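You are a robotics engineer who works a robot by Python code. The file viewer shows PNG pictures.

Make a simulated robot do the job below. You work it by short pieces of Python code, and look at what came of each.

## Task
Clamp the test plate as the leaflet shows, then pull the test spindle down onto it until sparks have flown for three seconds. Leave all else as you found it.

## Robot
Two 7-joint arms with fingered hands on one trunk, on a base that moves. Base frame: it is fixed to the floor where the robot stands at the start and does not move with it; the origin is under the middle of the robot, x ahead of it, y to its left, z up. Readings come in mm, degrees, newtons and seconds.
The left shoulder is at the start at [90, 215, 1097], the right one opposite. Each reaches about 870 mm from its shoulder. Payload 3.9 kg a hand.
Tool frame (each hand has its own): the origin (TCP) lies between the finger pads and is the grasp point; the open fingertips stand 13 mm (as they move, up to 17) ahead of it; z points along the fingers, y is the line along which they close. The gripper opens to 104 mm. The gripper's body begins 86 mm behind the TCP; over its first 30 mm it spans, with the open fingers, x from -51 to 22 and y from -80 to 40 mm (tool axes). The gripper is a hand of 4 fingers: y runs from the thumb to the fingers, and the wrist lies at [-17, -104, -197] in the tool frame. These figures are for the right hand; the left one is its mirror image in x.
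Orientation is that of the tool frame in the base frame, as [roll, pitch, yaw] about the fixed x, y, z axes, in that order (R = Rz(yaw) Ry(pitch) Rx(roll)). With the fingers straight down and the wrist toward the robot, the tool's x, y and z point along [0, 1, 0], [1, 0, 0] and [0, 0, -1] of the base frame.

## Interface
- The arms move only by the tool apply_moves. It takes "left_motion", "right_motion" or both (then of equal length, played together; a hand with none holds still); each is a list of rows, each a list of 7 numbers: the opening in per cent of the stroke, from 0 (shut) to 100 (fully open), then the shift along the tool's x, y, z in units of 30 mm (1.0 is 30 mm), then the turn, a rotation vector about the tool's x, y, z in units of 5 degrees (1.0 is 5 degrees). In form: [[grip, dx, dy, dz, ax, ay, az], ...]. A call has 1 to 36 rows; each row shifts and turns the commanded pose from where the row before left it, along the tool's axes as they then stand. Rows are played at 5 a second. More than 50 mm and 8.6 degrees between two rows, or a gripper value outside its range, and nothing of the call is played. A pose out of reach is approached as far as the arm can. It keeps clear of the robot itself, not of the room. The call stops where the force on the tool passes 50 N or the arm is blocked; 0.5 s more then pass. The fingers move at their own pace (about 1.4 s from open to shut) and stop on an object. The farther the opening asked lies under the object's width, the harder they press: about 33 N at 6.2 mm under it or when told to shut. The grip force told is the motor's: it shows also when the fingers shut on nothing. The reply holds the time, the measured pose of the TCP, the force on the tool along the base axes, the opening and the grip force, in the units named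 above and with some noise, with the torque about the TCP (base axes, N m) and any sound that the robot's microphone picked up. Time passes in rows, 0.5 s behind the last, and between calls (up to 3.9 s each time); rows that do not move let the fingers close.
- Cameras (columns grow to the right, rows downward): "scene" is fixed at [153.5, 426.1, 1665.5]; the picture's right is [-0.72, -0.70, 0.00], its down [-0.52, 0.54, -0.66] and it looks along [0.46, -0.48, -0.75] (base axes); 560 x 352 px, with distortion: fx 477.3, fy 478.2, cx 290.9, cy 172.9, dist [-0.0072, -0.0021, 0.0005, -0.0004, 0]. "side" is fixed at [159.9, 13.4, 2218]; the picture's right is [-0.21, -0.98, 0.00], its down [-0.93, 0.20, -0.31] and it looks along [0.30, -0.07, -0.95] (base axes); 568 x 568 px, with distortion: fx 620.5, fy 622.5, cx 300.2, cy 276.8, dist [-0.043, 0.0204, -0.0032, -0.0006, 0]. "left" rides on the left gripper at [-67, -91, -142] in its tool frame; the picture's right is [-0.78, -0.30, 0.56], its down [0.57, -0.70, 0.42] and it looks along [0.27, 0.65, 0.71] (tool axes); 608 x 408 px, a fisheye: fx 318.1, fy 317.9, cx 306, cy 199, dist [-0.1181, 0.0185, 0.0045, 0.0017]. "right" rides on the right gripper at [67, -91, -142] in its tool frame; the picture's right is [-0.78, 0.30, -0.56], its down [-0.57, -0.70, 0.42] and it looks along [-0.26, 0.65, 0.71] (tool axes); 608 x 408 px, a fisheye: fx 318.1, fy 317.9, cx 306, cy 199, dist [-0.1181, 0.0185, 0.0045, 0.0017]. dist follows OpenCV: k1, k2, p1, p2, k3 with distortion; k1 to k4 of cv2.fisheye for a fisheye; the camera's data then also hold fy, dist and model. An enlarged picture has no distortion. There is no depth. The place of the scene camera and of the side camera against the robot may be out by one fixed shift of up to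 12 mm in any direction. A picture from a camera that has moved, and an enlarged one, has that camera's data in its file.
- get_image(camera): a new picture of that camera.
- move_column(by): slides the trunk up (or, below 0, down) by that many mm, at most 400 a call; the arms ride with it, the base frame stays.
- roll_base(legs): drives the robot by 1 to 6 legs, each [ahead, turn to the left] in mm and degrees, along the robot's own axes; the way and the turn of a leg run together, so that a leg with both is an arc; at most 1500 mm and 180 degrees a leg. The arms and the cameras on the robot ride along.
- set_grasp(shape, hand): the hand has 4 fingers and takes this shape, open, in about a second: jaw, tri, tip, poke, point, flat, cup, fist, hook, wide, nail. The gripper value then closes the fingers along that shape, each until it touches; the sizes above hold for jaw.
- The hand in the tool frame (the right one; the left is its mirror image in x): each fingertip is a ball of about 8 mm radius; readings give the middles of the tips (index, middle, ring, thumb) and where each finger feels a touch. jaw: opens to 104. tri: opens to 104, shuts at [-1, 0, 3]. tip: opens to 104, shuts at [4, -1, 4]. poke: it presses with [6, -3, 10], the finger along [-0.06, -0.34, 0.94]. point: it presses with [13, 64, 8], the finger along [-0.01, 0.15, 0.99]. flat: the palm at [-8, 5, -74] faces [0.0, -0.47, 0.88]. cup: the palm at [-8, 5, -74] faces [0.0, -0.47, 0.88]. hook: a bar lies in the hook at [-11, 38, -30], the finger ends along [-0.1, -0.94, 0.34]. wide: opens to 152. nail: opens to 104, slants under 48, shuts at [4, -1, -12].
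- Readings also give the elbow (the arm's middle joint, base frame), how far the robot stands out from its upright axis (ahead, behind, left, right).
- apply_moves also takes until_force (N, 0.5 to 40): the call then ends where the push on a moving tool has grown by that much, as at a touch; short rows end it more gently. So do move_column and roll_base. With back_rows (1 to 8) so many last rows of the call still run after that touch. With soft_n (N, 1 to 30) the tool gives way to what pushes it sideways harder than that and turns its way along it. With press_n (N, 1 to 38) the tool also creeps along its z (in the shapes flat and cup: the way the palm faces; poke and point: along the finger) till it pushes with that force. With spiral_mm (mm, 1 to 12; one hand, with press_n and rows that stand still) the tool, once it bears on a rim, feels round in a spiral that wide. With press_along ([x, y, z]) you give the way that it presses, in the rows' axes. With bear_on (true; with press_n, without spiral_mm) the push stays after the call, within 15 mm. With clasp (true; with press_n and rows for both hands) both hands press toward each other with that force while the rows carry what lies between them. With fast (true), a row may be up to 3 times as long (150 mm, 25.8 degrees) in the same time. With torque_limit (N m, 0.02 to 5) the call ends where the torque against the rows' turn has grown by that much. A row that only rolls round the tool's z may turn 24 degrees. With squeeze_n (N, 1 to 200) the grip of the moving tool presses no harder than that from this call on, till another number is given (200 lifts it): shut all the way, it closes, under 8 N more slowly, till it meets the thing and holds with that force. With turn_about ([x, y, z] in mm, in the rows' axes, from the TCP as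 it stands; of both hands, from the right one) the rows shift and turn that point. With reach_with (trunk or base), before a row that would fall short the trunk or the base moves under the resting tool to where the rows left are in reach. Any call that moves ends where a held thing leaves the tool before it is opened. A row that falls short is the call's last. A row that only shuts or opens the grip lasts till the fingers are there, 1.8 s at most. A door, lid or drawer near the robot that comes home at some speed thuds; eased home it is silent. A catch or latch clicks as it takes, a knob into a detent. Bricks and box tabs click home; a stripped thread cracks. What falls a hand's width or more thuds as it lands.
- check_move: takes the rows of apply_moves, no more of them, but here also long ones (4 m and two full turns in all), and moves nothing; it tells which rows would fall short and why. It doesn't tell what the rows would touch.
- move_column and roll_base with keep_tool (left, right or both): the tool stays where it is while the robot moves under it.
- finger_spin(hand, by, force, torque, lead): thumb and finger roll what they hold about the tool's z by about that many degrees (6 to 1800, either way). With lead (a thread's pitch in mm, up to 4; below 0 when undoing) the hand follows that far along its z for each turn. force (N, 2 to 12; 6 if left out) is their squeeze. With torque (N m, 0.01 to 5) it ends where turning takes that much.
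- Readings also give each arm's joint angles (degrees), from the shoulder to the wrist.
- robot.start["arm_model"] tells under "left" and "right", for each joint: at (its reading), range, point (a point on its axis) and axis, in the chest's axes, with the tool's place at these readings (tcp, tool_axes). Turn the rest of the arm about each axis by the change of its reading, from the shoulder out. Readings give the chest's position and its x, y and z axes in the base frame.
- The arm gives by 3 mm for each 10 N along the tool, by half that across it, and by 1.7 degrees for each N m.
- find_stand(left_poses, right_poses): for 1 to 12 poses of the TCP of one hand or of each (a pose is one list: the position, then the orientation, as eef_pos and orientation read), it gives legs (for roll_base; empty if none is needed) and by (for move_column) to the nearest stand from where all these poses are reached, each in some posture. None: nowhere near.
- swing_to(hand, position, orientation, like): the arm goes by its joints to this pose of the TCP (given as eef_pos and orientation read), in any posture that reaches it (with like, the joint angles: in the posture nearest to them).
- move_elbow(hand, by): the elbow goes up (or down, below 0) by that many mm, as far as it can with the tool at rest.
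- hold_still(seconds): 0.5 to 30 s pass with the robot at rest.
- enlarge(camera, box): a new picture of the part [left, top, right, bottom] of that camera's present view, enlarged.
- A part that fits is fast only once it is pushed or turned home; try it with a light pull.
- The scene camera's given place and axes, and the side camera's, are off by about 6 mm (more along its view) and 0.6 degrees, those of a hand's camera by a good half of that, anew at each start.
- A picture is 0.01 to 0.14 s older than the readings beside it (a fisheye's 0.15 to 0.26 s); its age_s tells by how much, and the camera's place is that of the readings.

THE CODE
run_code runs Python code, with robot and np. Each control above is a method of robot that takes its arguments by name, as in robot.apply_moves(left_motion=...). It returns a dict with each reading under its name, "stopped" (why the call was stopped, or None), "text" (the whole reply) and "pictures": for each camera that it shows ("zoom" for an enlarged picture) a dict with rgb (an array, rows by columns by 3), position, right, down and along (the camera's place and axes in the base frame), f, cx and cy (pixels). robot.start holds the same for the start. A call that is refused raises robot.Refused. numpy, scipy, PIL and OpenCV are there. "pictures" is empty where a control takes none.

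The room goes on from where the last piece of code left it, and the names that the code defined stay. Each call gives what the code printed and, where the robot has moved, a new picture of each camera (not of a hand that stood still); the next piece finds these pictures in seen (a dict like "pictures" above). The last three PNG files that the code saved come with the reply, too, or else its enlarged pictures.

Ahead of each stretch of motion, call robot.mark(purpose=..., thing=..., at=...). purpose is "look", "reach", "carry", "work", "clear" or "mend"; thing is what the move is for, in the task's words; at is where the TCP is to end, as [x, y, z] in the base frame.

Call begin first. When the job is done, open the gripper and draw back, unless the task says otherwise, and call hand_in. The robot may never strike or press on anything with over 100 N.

Request:
begin()

```text
The code runs in /workdir/runs/start0.
t: 0.0
left_eef_pos: [604.8, -39.7, 1013.7]
left_orientation: [179.9, 0.0, 90.0]
left_wrist_force: [0.1, -0.1, -0.4]
left_wrist_torque: [0.03, 0.02, 0.01]
left_gripper_width: 103.7
left_finger_force: 0.0
left_shape: jaw
left_fingertips: [[-11.7, 59.5, 3.5], [11.3, 59.9, 3.8], [34.4, 60.7, 0.2], [0.4, -60.7, 0.0]]
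left_joint angles: [104.2, 42.3, -76.3, 80.1, -103.4, 78.3, -117.8]
left_elbow: [356.1, 286.0, 1194.7]
right_eef_pos: [368.5, -481.4, 947.2]
right_orientation: [-180.0, 0.0, 89.9]
right_wrist_force: [0.6, 0.2, 0.0]
right_wrist_torque: [-0.02, -0.01, 0.0]
right_gripper_width: 103.4
right_finger_force: 0.0
right_shape: jaw
right_fingertips: [[11.2, 58.9, 2.9], [-10.7, 59.9, 4.4], [-35.6, 58.8, -0.4], [0.1, -59.7, 0.4]]
right_joint angles: [-34.4, 58.4, 55.6, 135.4, 78.3, -83.6, 10.9]
right_elbow: [-42.8, -472.3, 972.9]
trunk travel left (down, up): [-525.0, 415.0]
robot x, y, heading: [-2.5, -0.7, 0.1]
stands out: [682.0, 235.0, 353.0, 540.0]
chest position: [0.8, -0.2, 1071.2]
chest axes: [[1.0, 0.0, -0.0001], [0.0, 1.0, 0.0001], [0.0001, -0.0001, 1.0]]
at 0 s; pictures: scene, right, left, side
```

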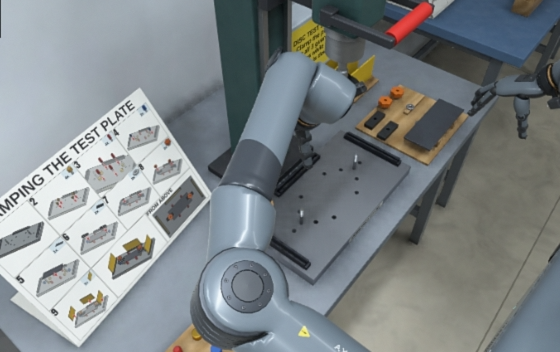

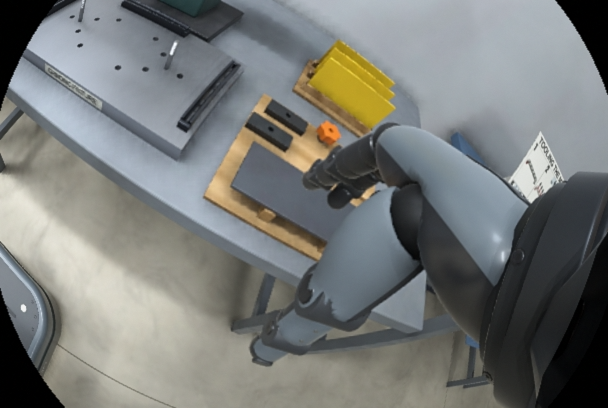

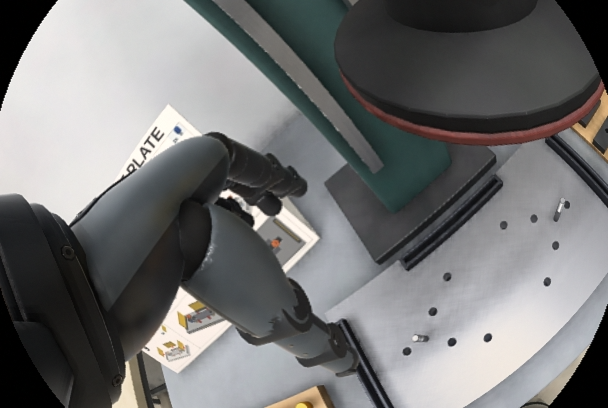

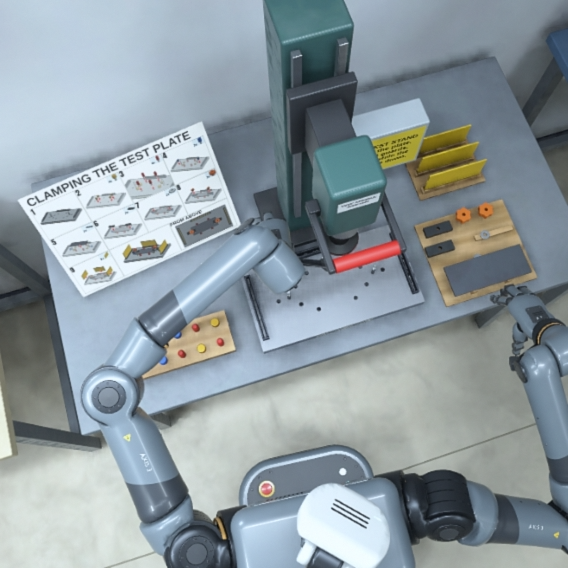

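```python
from PIL import Image
def sv(p,name):
    Image.fromarray(np.asarray(p['rgb']).astype(np.uint8)).save(name)
def zoom(cam,box,name=None):
    r=robot.enlarge(camera=cam,box=box)
    p=r['pictures']['zoom']
    if name: sv(p,name)
    return p
z1=zoom('scene',[0,80,220,350],'z1.png')
z2=zoom('side',[10,110,250,300],'z2.png')
print(z1['rgb'].shape, {k:v for k,v in z1.items() if k!='rgb'})
print(robot.start.keys())
print(robot.start['arm_model'])
```

```text
(350, 560, 3) {'position': array([ 153.5,  426.1, 1665.5]), 'right': array([-0.7182, -0.6958,  0.    ]), 'down': array([-0.5213,  0.5381, -0.6623]), 'along': array([ 0.4609, -0.4757, -0.7492]), 'f': 617.8, 'cx': 377.7, 'cy': 120.4, 'age_s': 0.071}
dict_keys(['stopped', 'text', 't', 'left_eef_pos', 'left_orientation', 'left_wrist_force', 'left_wrist_torque', 'left_gripper_width', 'left_finger_force', 'left_shape', 'left_fingertips', 'left_joint angles', 'left_elbow', 'right_eef_pos', 'right_orientation', 'right_wrist_force', 'right_wrist_torque', 'right_gripper_width', 'right_finger_force', 'right_shape', 'right_fingertips', 'right_joint angles', 'right_elbow', 'trunk travel left (down, up)', 'robot x, y, heading', 'stands out', 'chest position', 'chest axes', 'pictures', 'arm_model'])
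{'left': {'at': [104.24, 42.25, -76.33, 80.08, -103.39, 78.3, -117.8], 'range': [[-66.0, 170.0], [-23.0, 147.0], [-147.0, 147.0], [2.0, 144.0], [-164.0, 164.0], [-115.0, 115.0], [-172.0, 172.0]], 'point': [[69.9, 153.7, 0.1], [89.8, 215.6, 24.5], [165.9, 245.1, 53.8], [353.8, 285.7, 123.9], [430.9, 206.0, 145.9], [500.3, -23.4, 139.3], [533.4, -23.4, 95.4]], 'axis': [[0.0, -0.9554, -0.2954], [-0.246, -0.2863, 0.926], [-0.878, -0.339, -0.3381], [0.3361, 0.0664, -0.9395], [-0.487, 0.8661, -0.113], [0.7063, 0.4667, 0.5323], [-0.6018, -0.0001, 0.7987]], 'slides': [False, False, False, False, False, False, False], 'tcp': [604.8, -40.2, -57.3], 'tool_axes': [[-0.0002, 1.0, -0.0001], [1.0, 0.0002, 0.0], [0.0, -0.0001, -1.0]]}, 'right': {'at': [-34.42, 58.37, 55.55, 135.37, 78.32, -83.61, 10.92], 'range': [[-66.0, 170.0], [-23.0, 147.0], [-147.0, 147.0], [2.0, 144.0], [-164.0, 164.0], [-115.0, 115.0], [-172.0, 172.0]], 'point': [[69.9, -153.4, 0.1], [58.2, -221.8, 3.5], [21.3, -292.3, -31.0], [-41.7, -473.3, -102.6], [58.0, -481.6, -50.1], [263.5, -498.4, 72.5], [296.6, -498.4, 28.6]], 'axis': [[0.0, -0.9553, 0.2957], [-0.8249, 0.1671, 0.5399], [-0.4255, -0.8125, -0.3985], [-0.4698, -0.1781, 0.8646], [0.8462, 0.1883, 0.4985], [0.1513, -0.9819, 0.1141], [0.602, 0.0, -0.7985]], 'slides': [False, False, False, False, False, False, False], 'tcp': [367.9, -481.6, -124.0], 'tool_axes': [[0.0, 1.0, 0.0], [1.0, 0.0, 0.0002], [0.0002, 0.0, -1.0]]}}
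at 0 s; pictures: z1.png, z2.png
```

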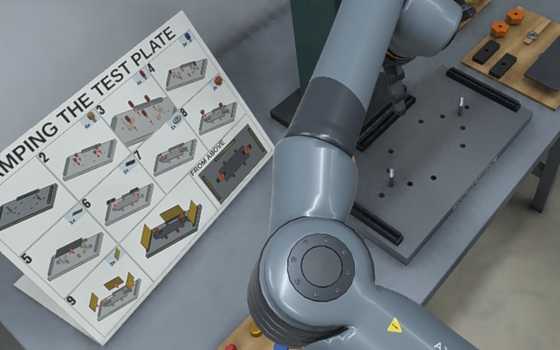

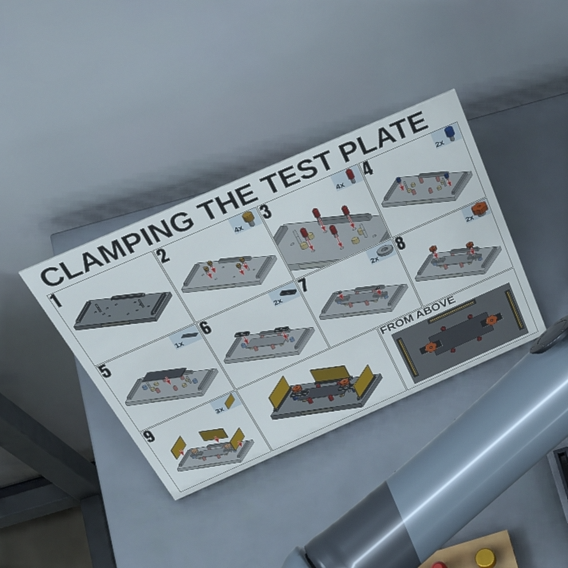

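```python
z=zoom('side',[25,170,125,270],'z1.png')
z=zoom('side',[110,140,210,240],'z2.png')
z=zoom('side',[160,180,240,260],'z3.png')
```

```text
at 0 s; pictures: z1.png, z2.png, z3.png
```

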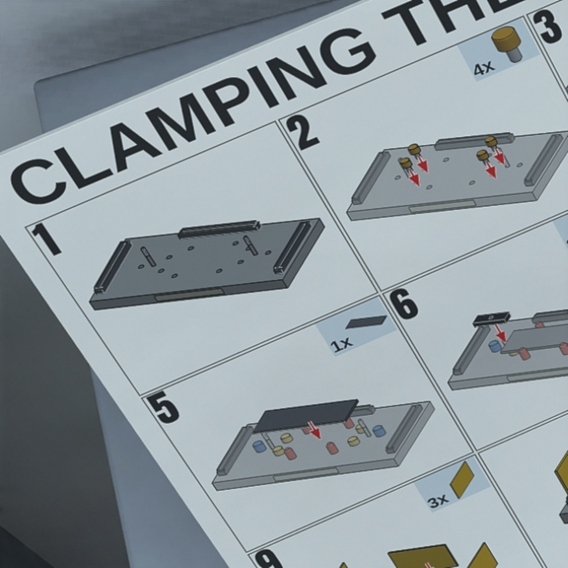

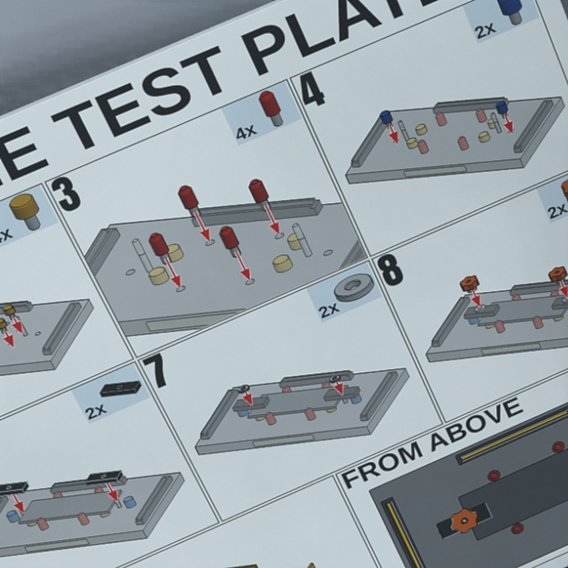

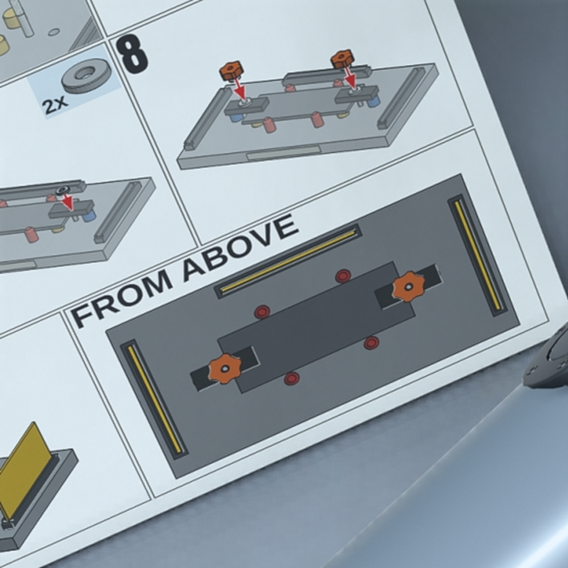

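```python
z=zoom('side',[65,220,185,300],'z1.png')
z=zoom('side',[340,90,500,250],'z2.png')
z=zoom('scene',[270,0,430,100],'z3.png')
```

```text
at 0 s; pictures: z1.png, z2.png, z3.png
```

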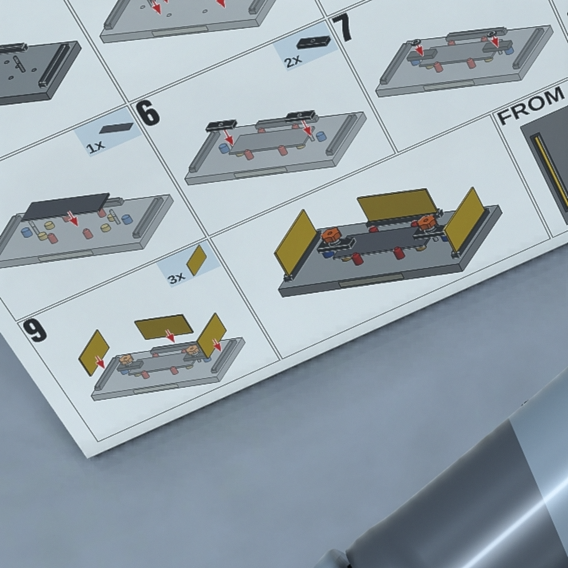

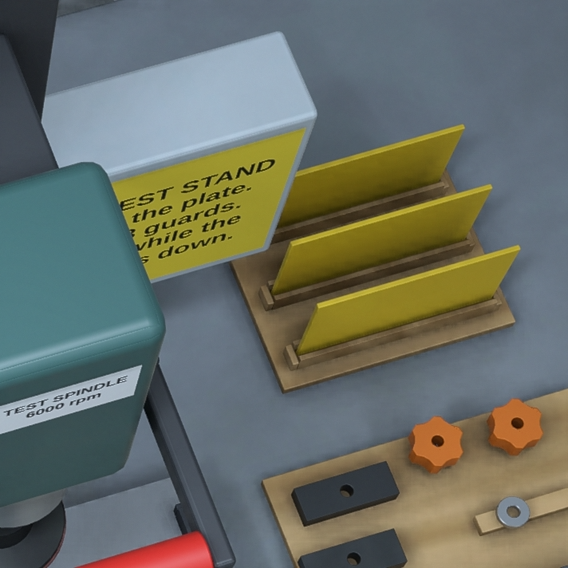

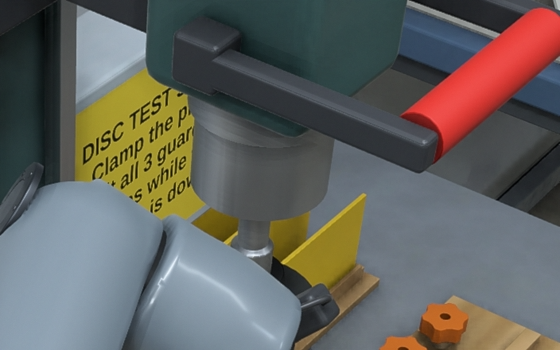

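```python
z=zoom('side',[410,185,545,320],'z1.png')
z=zoom('side',[135,290,245,400],'z2.png')
z=zoom('side',[235,190,435,390],'z3.png')
```

```text
at 0 s; pictures: z1.png, z2.png, z3.png
```

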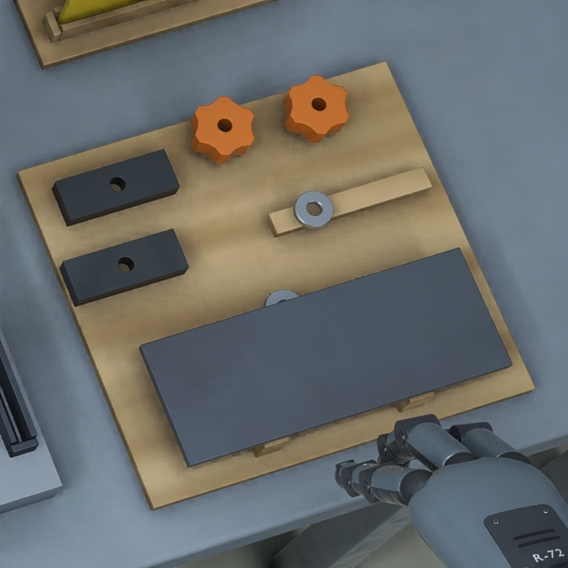

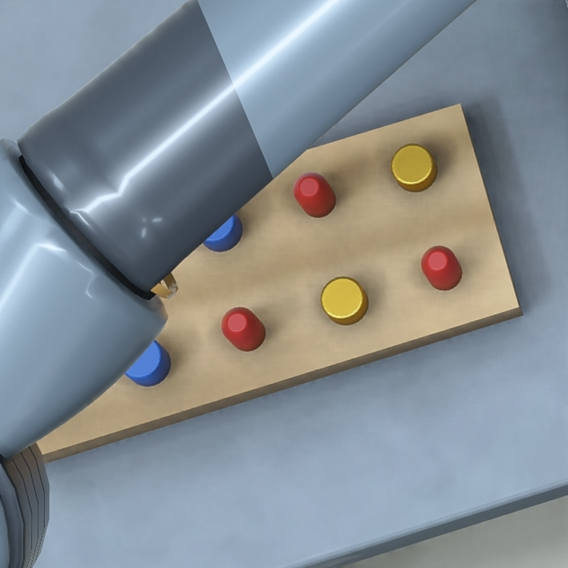

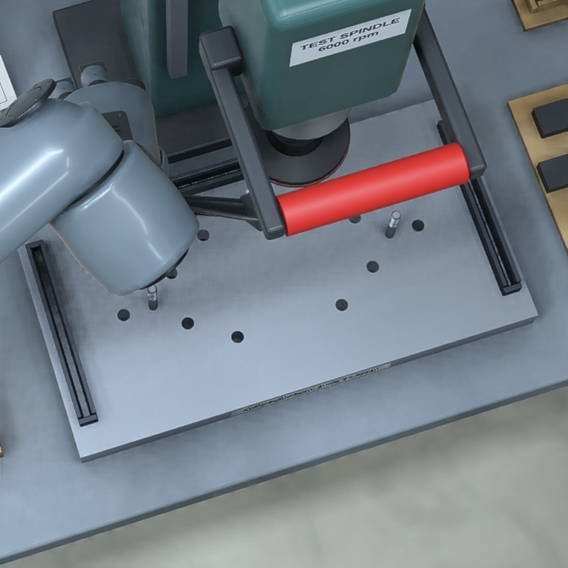

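```python
z=zoom('right',[20,0,260,170],'z1.png')
print({k:v for k,v in z.items() if k!='rgb'})
z=zoom('right',[200,30,420,270],'z2.png')
z=zoom('left',[370,150,608,408],'z3.png')
for c,p in robot.start['pictures'].items():
    print(c,{k:v for k,v in p.items() if k!='rgb'})
```

```text
{'position': array([ 277.6, -414.9, 1089.9]), 'right': array([ 0.2954, -0.776 ,  0.5574]), 'down': array([-0.7014, -0.5722, -0.4251]), 'along': array([ 0.6488, -0.2654, -0.7132]), 'f': 296.3, 'cx': 635.1, 'cy': 635.1, 'age_s': 0.234}
scene {'position': array([ 153.5,  426.1, 1665.5]), 'right': array([-0.7182, -0.6958,  0.    ]), 'down': array([-0.5213,  0.5381, -0.6623]), 'along': array([ 0.4609, -0.4757, -0.7492]), 'f': 477.3, 'cx': 290.9, 'cy': 172.9, 'fy': 478.2, 'dist': array([-0.0072, -0.0021,  0.0005, -0.0004,  0.    ]), 'model': 'radial', 'age_s': 0.071}
right {'position': array([ 277.6, -414.9, 1089.9]), 'right': array([ 0.2954, -0.776 ,  0.5574]), 'down': array([-0.7014, -0.5722, -0.4251]), 'along': array([ 0.6488, -0.2654, -0.7132]), 'f': 318.1, 'cx': 306.0, 'cy': 199.0, 'fy': 317.9, 'dist': array([-0.1181,  0.0185,  0.0045,  0.0017]), 'model': 'fisheye', 'age_s': 0.234}
left {'position': array([ 513.2, -107.3, 1157.3]), 'right': array([-0.2968, -0.7758, -0.5569]), 'down': array([-0.7015,  0.5728, -0.4241]), 'along': array([ 0.648 ,  0.2647, -0.7142]), 'f': 318.1, 'cx': 306.0, 'cy': 199.0, 'fy': 317.9, 'dist': array([-0.1181,  0.0185,  0.0045,  0.0017]), 'model': 'fisheye', 'age_s': 0.214}
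side {'position': array([ 159.9,   13.4, 2218. ]), 'right': array([-0.2102, -0.9777,  0.    ]), 'down': array([-0.929 ,  0.1998, -0.3114]), 'along': array([ 0.3045, -0.0655, -0.9503]), 'f': 620.5, 'cx': 300.2, 'cy': 276.8, 'fy': 622.5, 'dist': array([-0.043 ,  0.0204, -0.0032, -0.0006,  0.    ]), 'model': 'radial', 'age_s': 0.088}
at 0 s; pictures: z1.png, z2.png, z3.png
```

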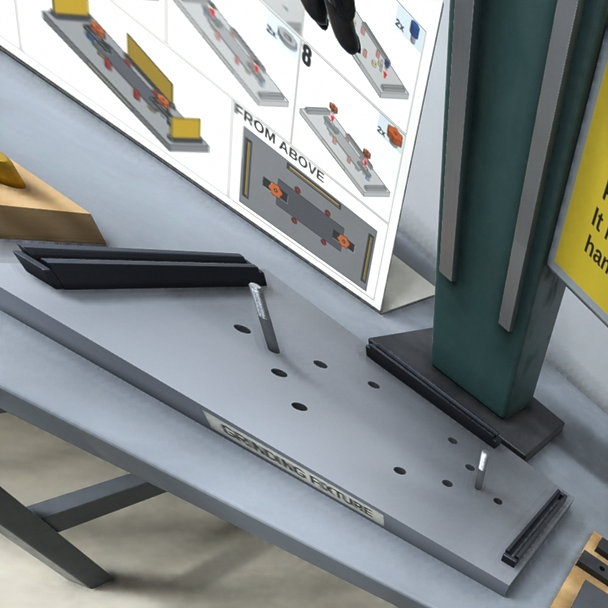

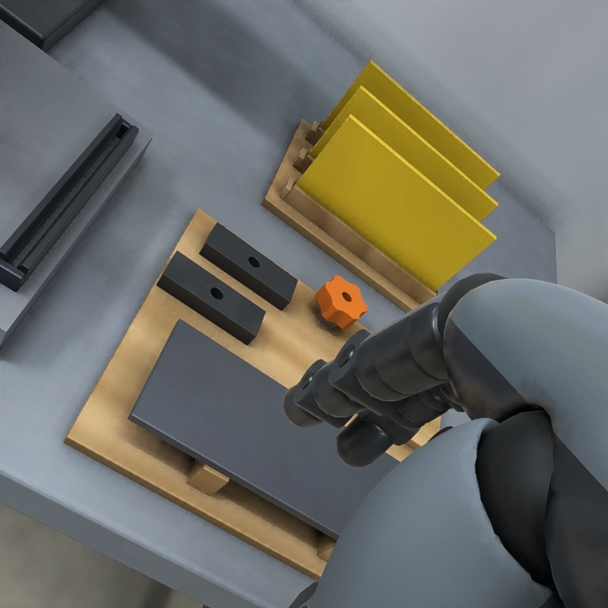

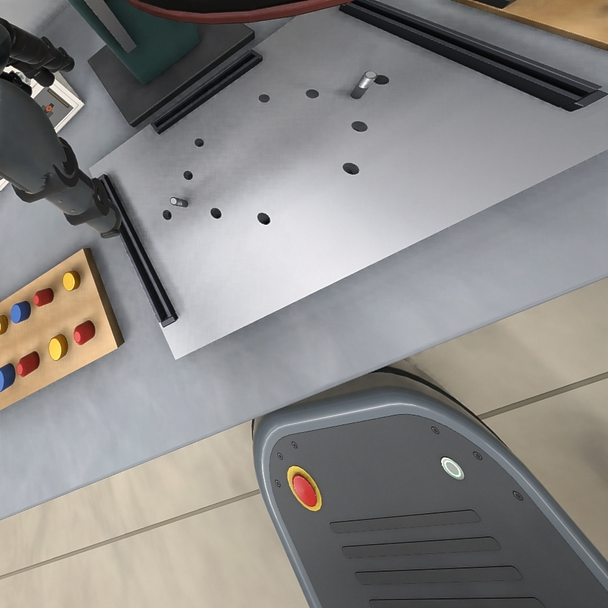

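```python
import cv2
from scipy.spatial.transform import Rotation as Rot
from scipy.optimize import least_squares
np.set_printoptions(precision=2,suppress=True,linewidth=160)
def camR(p): 
    M=np.array([p['right'],p['down'],p['along']],float)
    U,S,Vt=np.linalg.svd(M); return U@Vt
def proj(p,X):
    X=np.atleast_2d(np.array(X,float)); c=(X-p['position'])@camR(p).T
    m=p.get('model')
    fy=p.get('fy',p['f'])
    if m=='fisheye':
        r=np.hypot(c[:,0],c[:,1]); th=np.arctan2(r,c[:,2]); k=p['dist']
        td=th*(1+k[0]*th**2+k[1]*th**4+k[2]*th**6+k[3]*th**8)
        x=c[:,0]/np.maximum(r,1e-9)*td; y=c[:,1]/np.maximum(r,1e-9)*td
    else:
        x=c[:,0]/c[:,2]; y=c[:,1]/c[:,2]
        if m=='radial':
            k1,k2,p1,p2,k3=p['dist']; r2=x*x+y*y; s=1+k1*r2+k2*r2*r2+k3*r2**3
            x,y=x*s+2*p1*x*y+p2*(r2+2*x*x), y*s+p1*(r2+2*y*y)+2*p2*x*y
    return np.stack([x*p['f']+p['cx'],y*fy+p['cy']],1)
def ray(p,uv):
    fy=p.get('fy',p['f']); m=p.get('model')
    x=(uv[0]-p['cx'])/p['f']; y=(uv[1]-p['cy'])/fy
    if m=='fisheye':
        td=np.hypot(x,y); k=p['dist']; th=td
        for _ in range(30):
            g=th*(1+k[0]*th**2+k[1]*th**4+k[2]*th**6+k[3]*th**8)-td
            dg=1+3*k[0]*th**2+5*k[1]*th**4+7*k[2]*th**6+9*k[3]*th**8
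            th-=g/dg
        d=np.array([x/max(td,1e-9)*np.sin(th),y/max(td,1e-9)*np.sin(th),np.cos(th)])
    elif m=='radial':
        K=np.array([[p['f'],0,p['cx']],[0,fy,p['cy']],[0,0,1]])
        q=cv2.undistortPoints(np.array([[uv]],float),K,np.array(p['dist']))[0,0]; d=np.array([q[0],q[1],1])
    else: d=np.array([x,y,1.])
    d=camR(p).T@d
    return np.array(p['position'],float),d/np.linalg.norm(d)
def onz(p,uv,z):
    o,d=ray(p,uv); return o+d*(z-o[2])/d[2]
def tri(obs):
    A=np.zeros((3,3));b=np.zeros(3);rs=[]
    for p,uv in obs:
        o,d=ray(p,uv);M=np.eye(3)-np.outer(d,d);A+=M;b+=M@o;rs.append((o,M))
    X=np.linalg.solve(A,b)
    return X,np.array([np.linalg.norm(M@(X-o)) for o,M in rs])
S0=robot.start['pictures']
pL,pR,pSc,pSi=S0['left'],S0['right'],S0['scene'],S0['side']
print(tri([(pL,(487,338)),(pSi,(319,309)),(pR,(80,46)),(pSc,(316,222))]))
print(tri([(pL,(547,282)),(pSi,(355,297)),(pR,(118,68)),(pSc,(333,217))]))
print(tri([(pL,(547,282)),(pSi,(355,297)),(pR,(118,68))]))
print(tri([(pL,(566,205)),(pSi,(382,269)),(pR,(180,76))]))
```

```text
(array([535.99, -96.38, 776.33]), array([21.18, 16.96,  3.82, 31.66]))
(array([ 548.63, -183.68,  750.99]), array([34.33, 24.74, 19.03, 52.06]))
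(array([ 531.59, -201.04,  798.24]), array([7.36, 6.1 , 2.56]))
(array([ 586.88, -281.3 ,  798.06]), array([6.72, 5.4 , 1.78]))
at 0 s; pictures: none, as the robot has not moved
```

```python
SZ={'scene':(560,352),'side':(568,568),'left':(608,408),'right':(608,408)}
def cur(cam):
    return robot.get_image(camera=cam)['pictures'][cam]
def look(cam,X,half,name=None,base=None):
    p=base or cur(cam)
    u,v=proj(p,X)[0]; W,H=SZ[cam]
    hx=half; hy=half*(H/W if cam=='scene' else 1)
    u=np.clip(u,hx,W-hx); v=np.clip(v,hy,H-hy)
    return zoom(cam,[int(round(u-hx)),int(round(v-hy)),int(round(u+hx)),int(round(v+hy))],name)
def ortho(p,x0,x1,y0,y1,z,s=2.0):
    # picture: up = +x, right = -y
    xs=np.arange(x1,x0,-1/s); ys=np.arange(y1,y0,-1/s)
    XX,YY=np.meshgrid(xs,ys,indexing='ij')
    P=np.stack([XX.ravel(),YY.ravel(),np.full(XX.size,z)],1)
    uv=proj(p,P).astype(np.float32).reshape(XX.shape+(2,))
    return cv2.remap(np.asarray(p['rgb']).astype(np.uint8),uv[...,0],uv[...,1],cv2.INTER_CUBIC)
def grid(im,x1,y1,s,step=20):
    im=np.ascontiguousarray(im.copy()); H,W=im.shape[:2]
    for x in range(int(np.floor(x1/step))*step,int(x1-H/s),-step):
        r=int(round((x1-x)*s)); cv2.line(im,(0,r),(8,r),(255,0,0),1); cv2.putText(im,str(x),(10,r+4),0,0.35,(255,0,0),1)
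    for y in range(int(np.floor(y1/step))*step,int(y1-W/s),-step):
        c=int(round((y1-y)*s)); cv2.line(im,(c,0),(c,8),(255,0,0),1); cv2.putText(im,str(y),(c-12,20),0,0.33,(255,0,0),1)
    return im
def save(im,name): Image.fromarray(im).save(name)
Z0={}
Z0['L']=zoom('left',[380,170,600,390]); Z0['R']=zoom('right',[50,0,210,110]); Z0['Si']=zoom('side',[240,200,430,360]); Z0['Sc']=zoom('scene',[255,130,420,290])
ims=[grid(ortho(Z0[k],460,700,-370,60,798,2),700,60,2) for k in ['L','R','Si','Sc']]
save(np.vstack(ims[:2]),'a.png'); save(np.vstack(ims[2:]),'b.png')
```

```text
at 0 s; pictures: a.png, b.png
```

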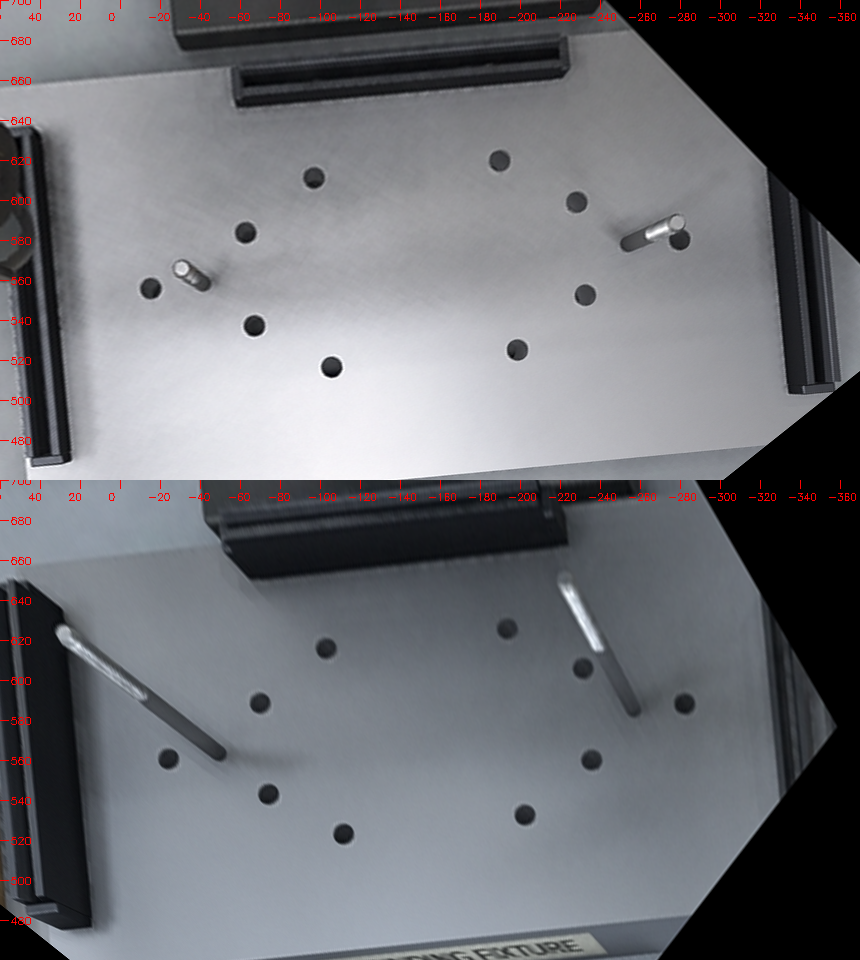

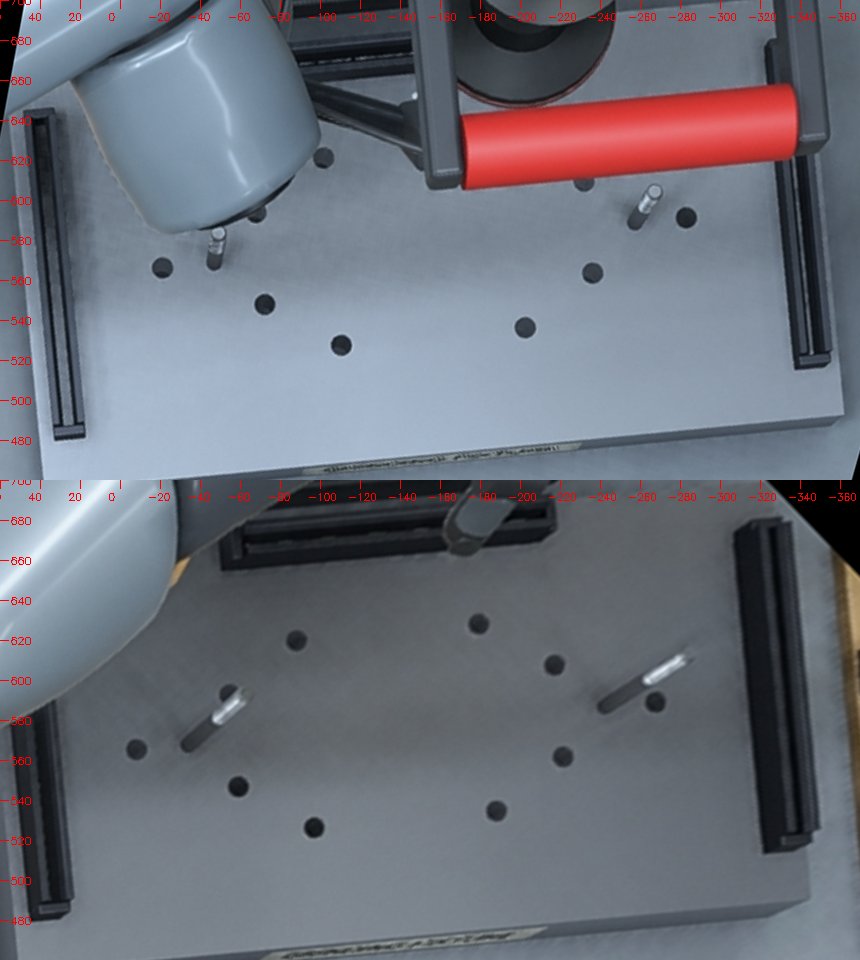

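```python
def dark_center(p,X,z,rad=9,s=6,dark=True):
    im=ortho(p,X[0]-rad,X[0]+rad,X[1]-rad,X[1]+rad,z,s).astype(float).mean(2)
    n=im.shape[0]; c=n//2
    yy,xx=np.mgrid[:n,:im.shape[1]]; rr=np.hypot(yy-c,xx-c)/s
    bg=np.median(im[(rr>rad-2)&(rr<rad)]); fg=np.percentile(im[rr<3.5],80)
    m=((im<(bg+fg)/2)&(rr<rad)).astype(np.uint8)
    nlab,lab=cv2.connectedComponents(m); l=lab[c,c]
    if l==0: return None
    m=(lab==l).astype(np.uint8); cs,_=cv2.findContours(m,cv2.RETR_EXTERNAL,cv2.CHAIN_APPROX_NONE)
    mm=np.zeros_like(m); cv2.drawContours(mm,cs,-1,1,-1)
    r,cc=np.nonzero(mm); P=np.array([X[0]+rad-r.mean()/s,X[1]+rad-cc.mean()/s,z])
    return P,2*np.sqrt(mm.sum()/np.pi)/s
HN=['BL','YLf','YLn','RLf','RLn','RRf','RRn','YRf','YRn','BR']
pix={'L':[(150,288),(245,232),(254,325),(314,177),(331,366),(499,160),(517,349),(576,201),(585,295),None],
 'R':[(168,278),(260,222),(268,314),(326,168),(343,353),(507,148),(525,335),None,(591,280),(684,223)],
 'Si':[(162,267),None,(264,304),(323,157),(341,345),None,(525,327),None,(592,272),(686,217)],
 'Sc':[(136,269),None,(238,306),(296,160),(314,347),(478,143),(496,330),(554,184),(563,277),(655,222)]}
H0={}
for k in pix:
    for n,q in zip(HN,pix[k]):
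        if q is None: continue
        X=np.array([700-q[1]/2,60-q[0]/2,798])
        P,d=dark_center(Z0[k],X,798)
        H0[k,n]=proj(Z0[k],P)[0]
        print(k,n,P,round(d,1))
for i in range(4):
    r=robot.get_image(camera='left'); print(r['t'] if 't' in r else None,r['pictures']['left']['position'],r['pictures']['left']['along'], list(r.keys()) if i==0 else '')
z=zoom('left',[300,0,608,200],'z1.png'); z=zoom('scene',[230,0,470,150],'z2.png'); z=zoom('side',[270,120,430,280],'z3.png')
```

```text
L BL [555.93 -15.2  798.  ] 10.7
L YLf [583.84 -62.62 798.  ] 10.7
L YLn [537.29 -66.99 798.  ] 10.6
L RLf [611.24 -96.78 798.  ] 10.7
L RLn [ 516.61 -105.64  798.  ] 10.6
L RRf [ 619.81 -189.64  798.  ] 10.8
L RRn [ 525.23 -198.48  798.  ] 10.7
L YRf [ 599.11 -228.17  798.  ] 10.8
L YRn [ 552.66 -232.47  798.  ] 10.7
R BL [560.71 -24.07 798.  ] 10.1
R YLf [588.56 -69.87 798.  ] 10.2
R YLn [543.05 -74.09 798.  ] 10.2
R RLf [ 615.95 -102.94  798.  ] 10.3
R RLn [ 523.15 -111.6   798.  ] 10.2
R RRf [ 625.79 -193.44  798.  ] 10.3
R RRn [ 532.65 -202.27  798.  ] 10.3
R YRn [ 560.14 -235.65  798.  ] 10.3
R BR [ 588.26 -282.04  798.  ] 10.3
Si BL [566.25 -21.04 798.  ] 10.6
Si YLn [547.98 -72.2  798.  ] 10.4
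Si RLf [ 621.22 -101.45  798.  ] 10.7
Si RLn [ 527.59 -110.44  798.  ] 10.4
Si RRn [ 536.38 -202.4   798.  ] 10.5
Si YRn [ 563.65 -236.1   798.  ] 10.5
Si BR [ 591.31 -282.9   798.  ] 10.4
Sc BL [565.42  -8.02 798.  ] 10.3
Sc YLn [546.85 -58.98 798.  ] 10.2
Sc RLf [619.89 -87.99 798.  ] 10.2
Sc RLn [526.33 -96.87 798.  ] 10.1
Sc RRf [ 628.18 -179.16  798.  ] 10.1
Sc RRn [ 534.68 -188.01  798.  ] 10.3
Sc YRf [ 607.59 -217.05  798.  ] 10.3
Sc YRn [ 561.79 -221.3   798.  ] 10.2
Sc BR [ 589.07 -267.54  798.  ] 10.2
None [ 513.2 -107.3 1157.3] [ 0.65  0.26 -0.71] ['stopped', 'text', 'taken', 'pictures']
None [ 513.2 -107.3 1157.3] [ 0.65  0.26 -0.71] 
None [ 513.2 -107.3 1157.3] [ 0.65  0.26 -0.71] 
None [ 513.2 -107.3 1157.3] [ 0.65  0.26 -0.71]
at 0 s; pictures: z1.png, z2.png, z3.png
```

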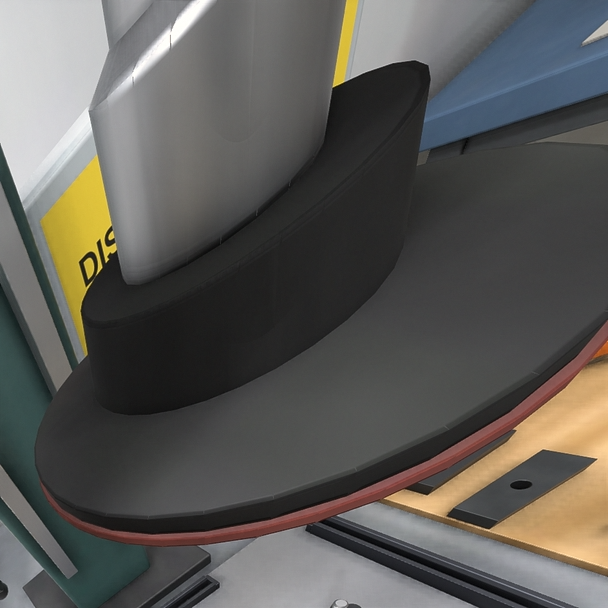

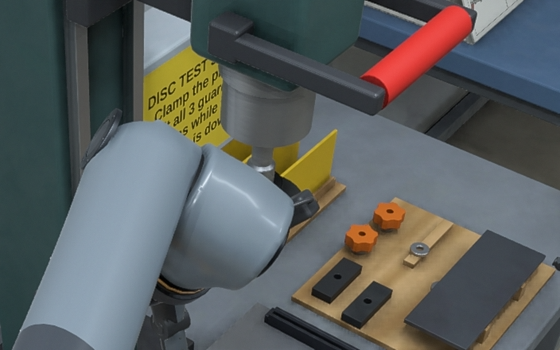

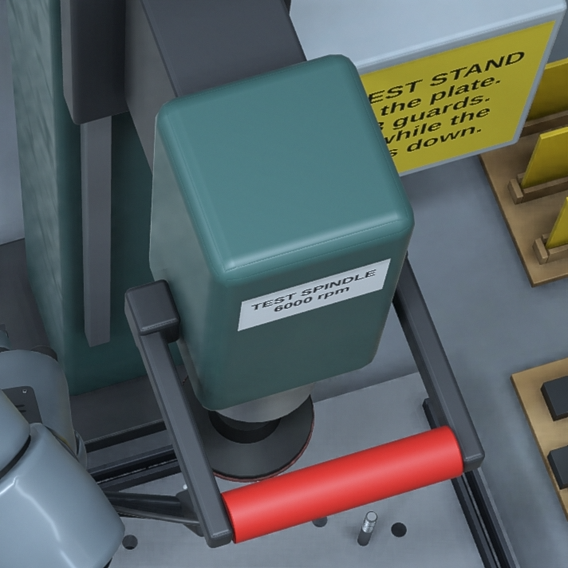

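```python
Z0['ScH']=zoom('scene',[230,0,470,150]); Z0['SiH']=zoom('side',[270,120,430,280])
print('handle L end',tri([(Z0['ScH'],(376,90)),(Z0['SiH'],(228,517))]))
print('handle R end',tri([(Z0['ScH'],(461,20)),(Z0['SiH'],(458,449))]))
print('pivot top',tri([(Z0['ScH'],(232,22)),(Z0['SiH'],(152,303))]))
Z0['SiT']=zoom('side',[410,185,545,320],'z1.png'); Z0['RT']=zoom('right',[200,30,420,270]); Z0['ScT']=zoom('scene',[340,70,484,160],'z2.png'); Z0['SiG']=zoom('side',[400,110,500,210],'z3.png')
```

```text
handle L end (array([ 468.33, -108.89, 1276.67]), array([0.47, 0.47]))
handle R end (array([ 478.81, -219.9 , 1274.79]), array([0.34, 0.34]))
pivot top (array([ 576.28,  -96.92, 1284.59]), array([1.13, 1.13]))
at 0 s; pictures: z1.png, z2.png, z3.png
```

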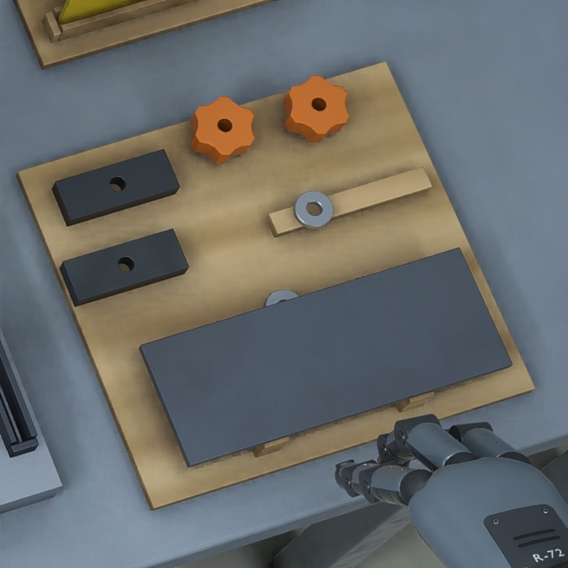

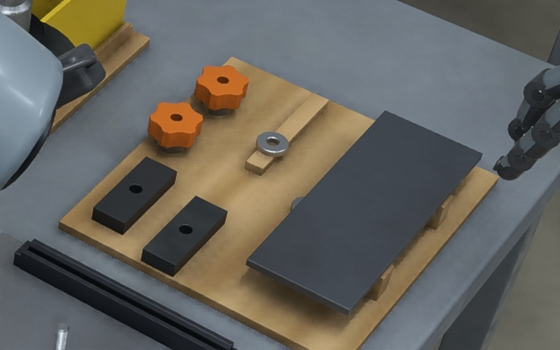

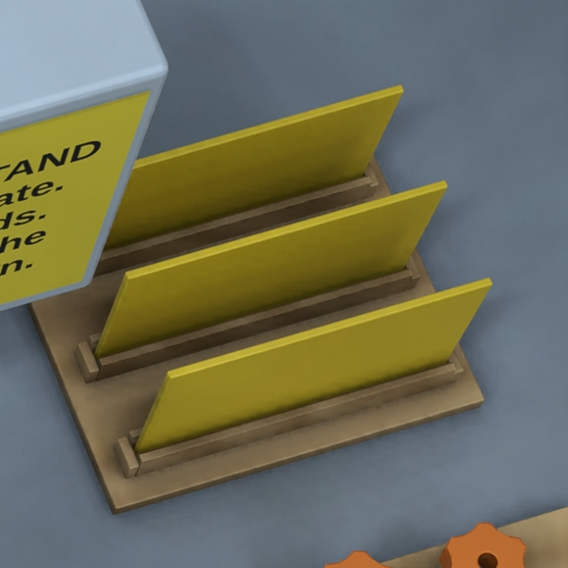

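```python
Z0['LP']=zoom('left',[250,350,350,408],'z1.png'); print({k:v for k,v in Z0['LP'].items() if k!='rgb'})
Z0['LP2']=zoom('left',[150,330,400,408],'z2.png')
Z0['SiP']=zoom('side',[140,295,240,395]); Z0['ScP']=zoom('scene',[150,300,240,352],'z3.png')
```

```text
{'position': array([ 513.2, -107.3, 1157.3]), 'right': array([-0.3 , -0.78, -0.56]), 'down': array([-0.7 ,  0.57, -0.42]), 'along': array([ 0.65,  0.26, -0.71]), 'f': 1503.6, 'cx': 341.4, 'cy': -733.2, 'age_s': 0.214}
at 0 s; pictures: z1.png, z2.png, z3.png
```

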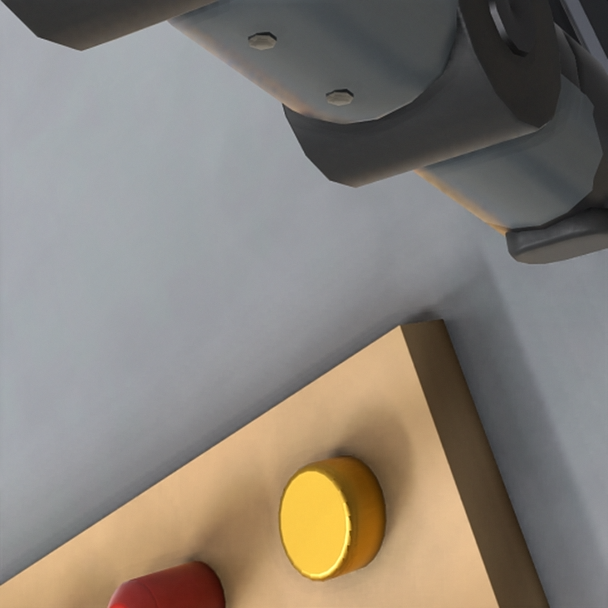

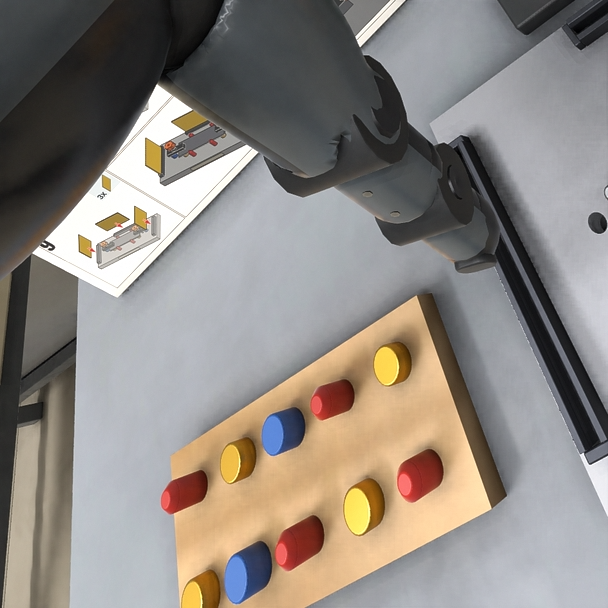

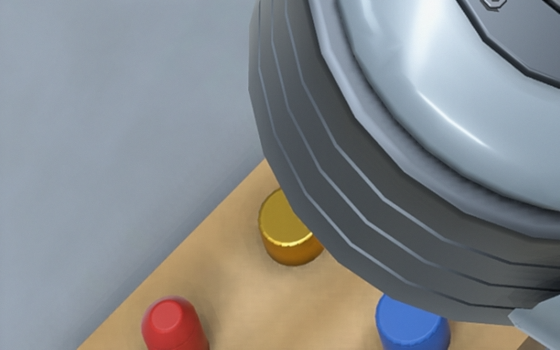

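```python
sv(Z0['SiP'],'z1.png')
Z0['LP3']=zoom('left',[215,380,335,408],'z2.png'); print({k:v for k,v in Z0['LP3'].items() if k!='rgb'})
def crop(p,u0,v0,u1,v1,k=3):
    im=np.asarray(p['rgb']).astype(np.uint8)[v0:v1,u0:u1]
    return cv2.resize(im,None,fx=k,fy=k,interpolation=cv2.INTER_CUBIC)
save(crop(Z0['LP2'],150,280,520,608,2),'z3.png')
```

```text
{'position': array([ 513.2, -107.3, 1157.3]), 'right': array([-0.3 , -0.78, -0.56]), 'down': array([-0.7 ,  0.57, -0.42]), 'along': array([ 0.65,  0.26, -0.71]), 'f': 1221.0, 'cx': 466.4, 'cy': -645.6, 'age_s': 0.214}
at 0 s; pictures: z1.png, z2.png, z3.png
```

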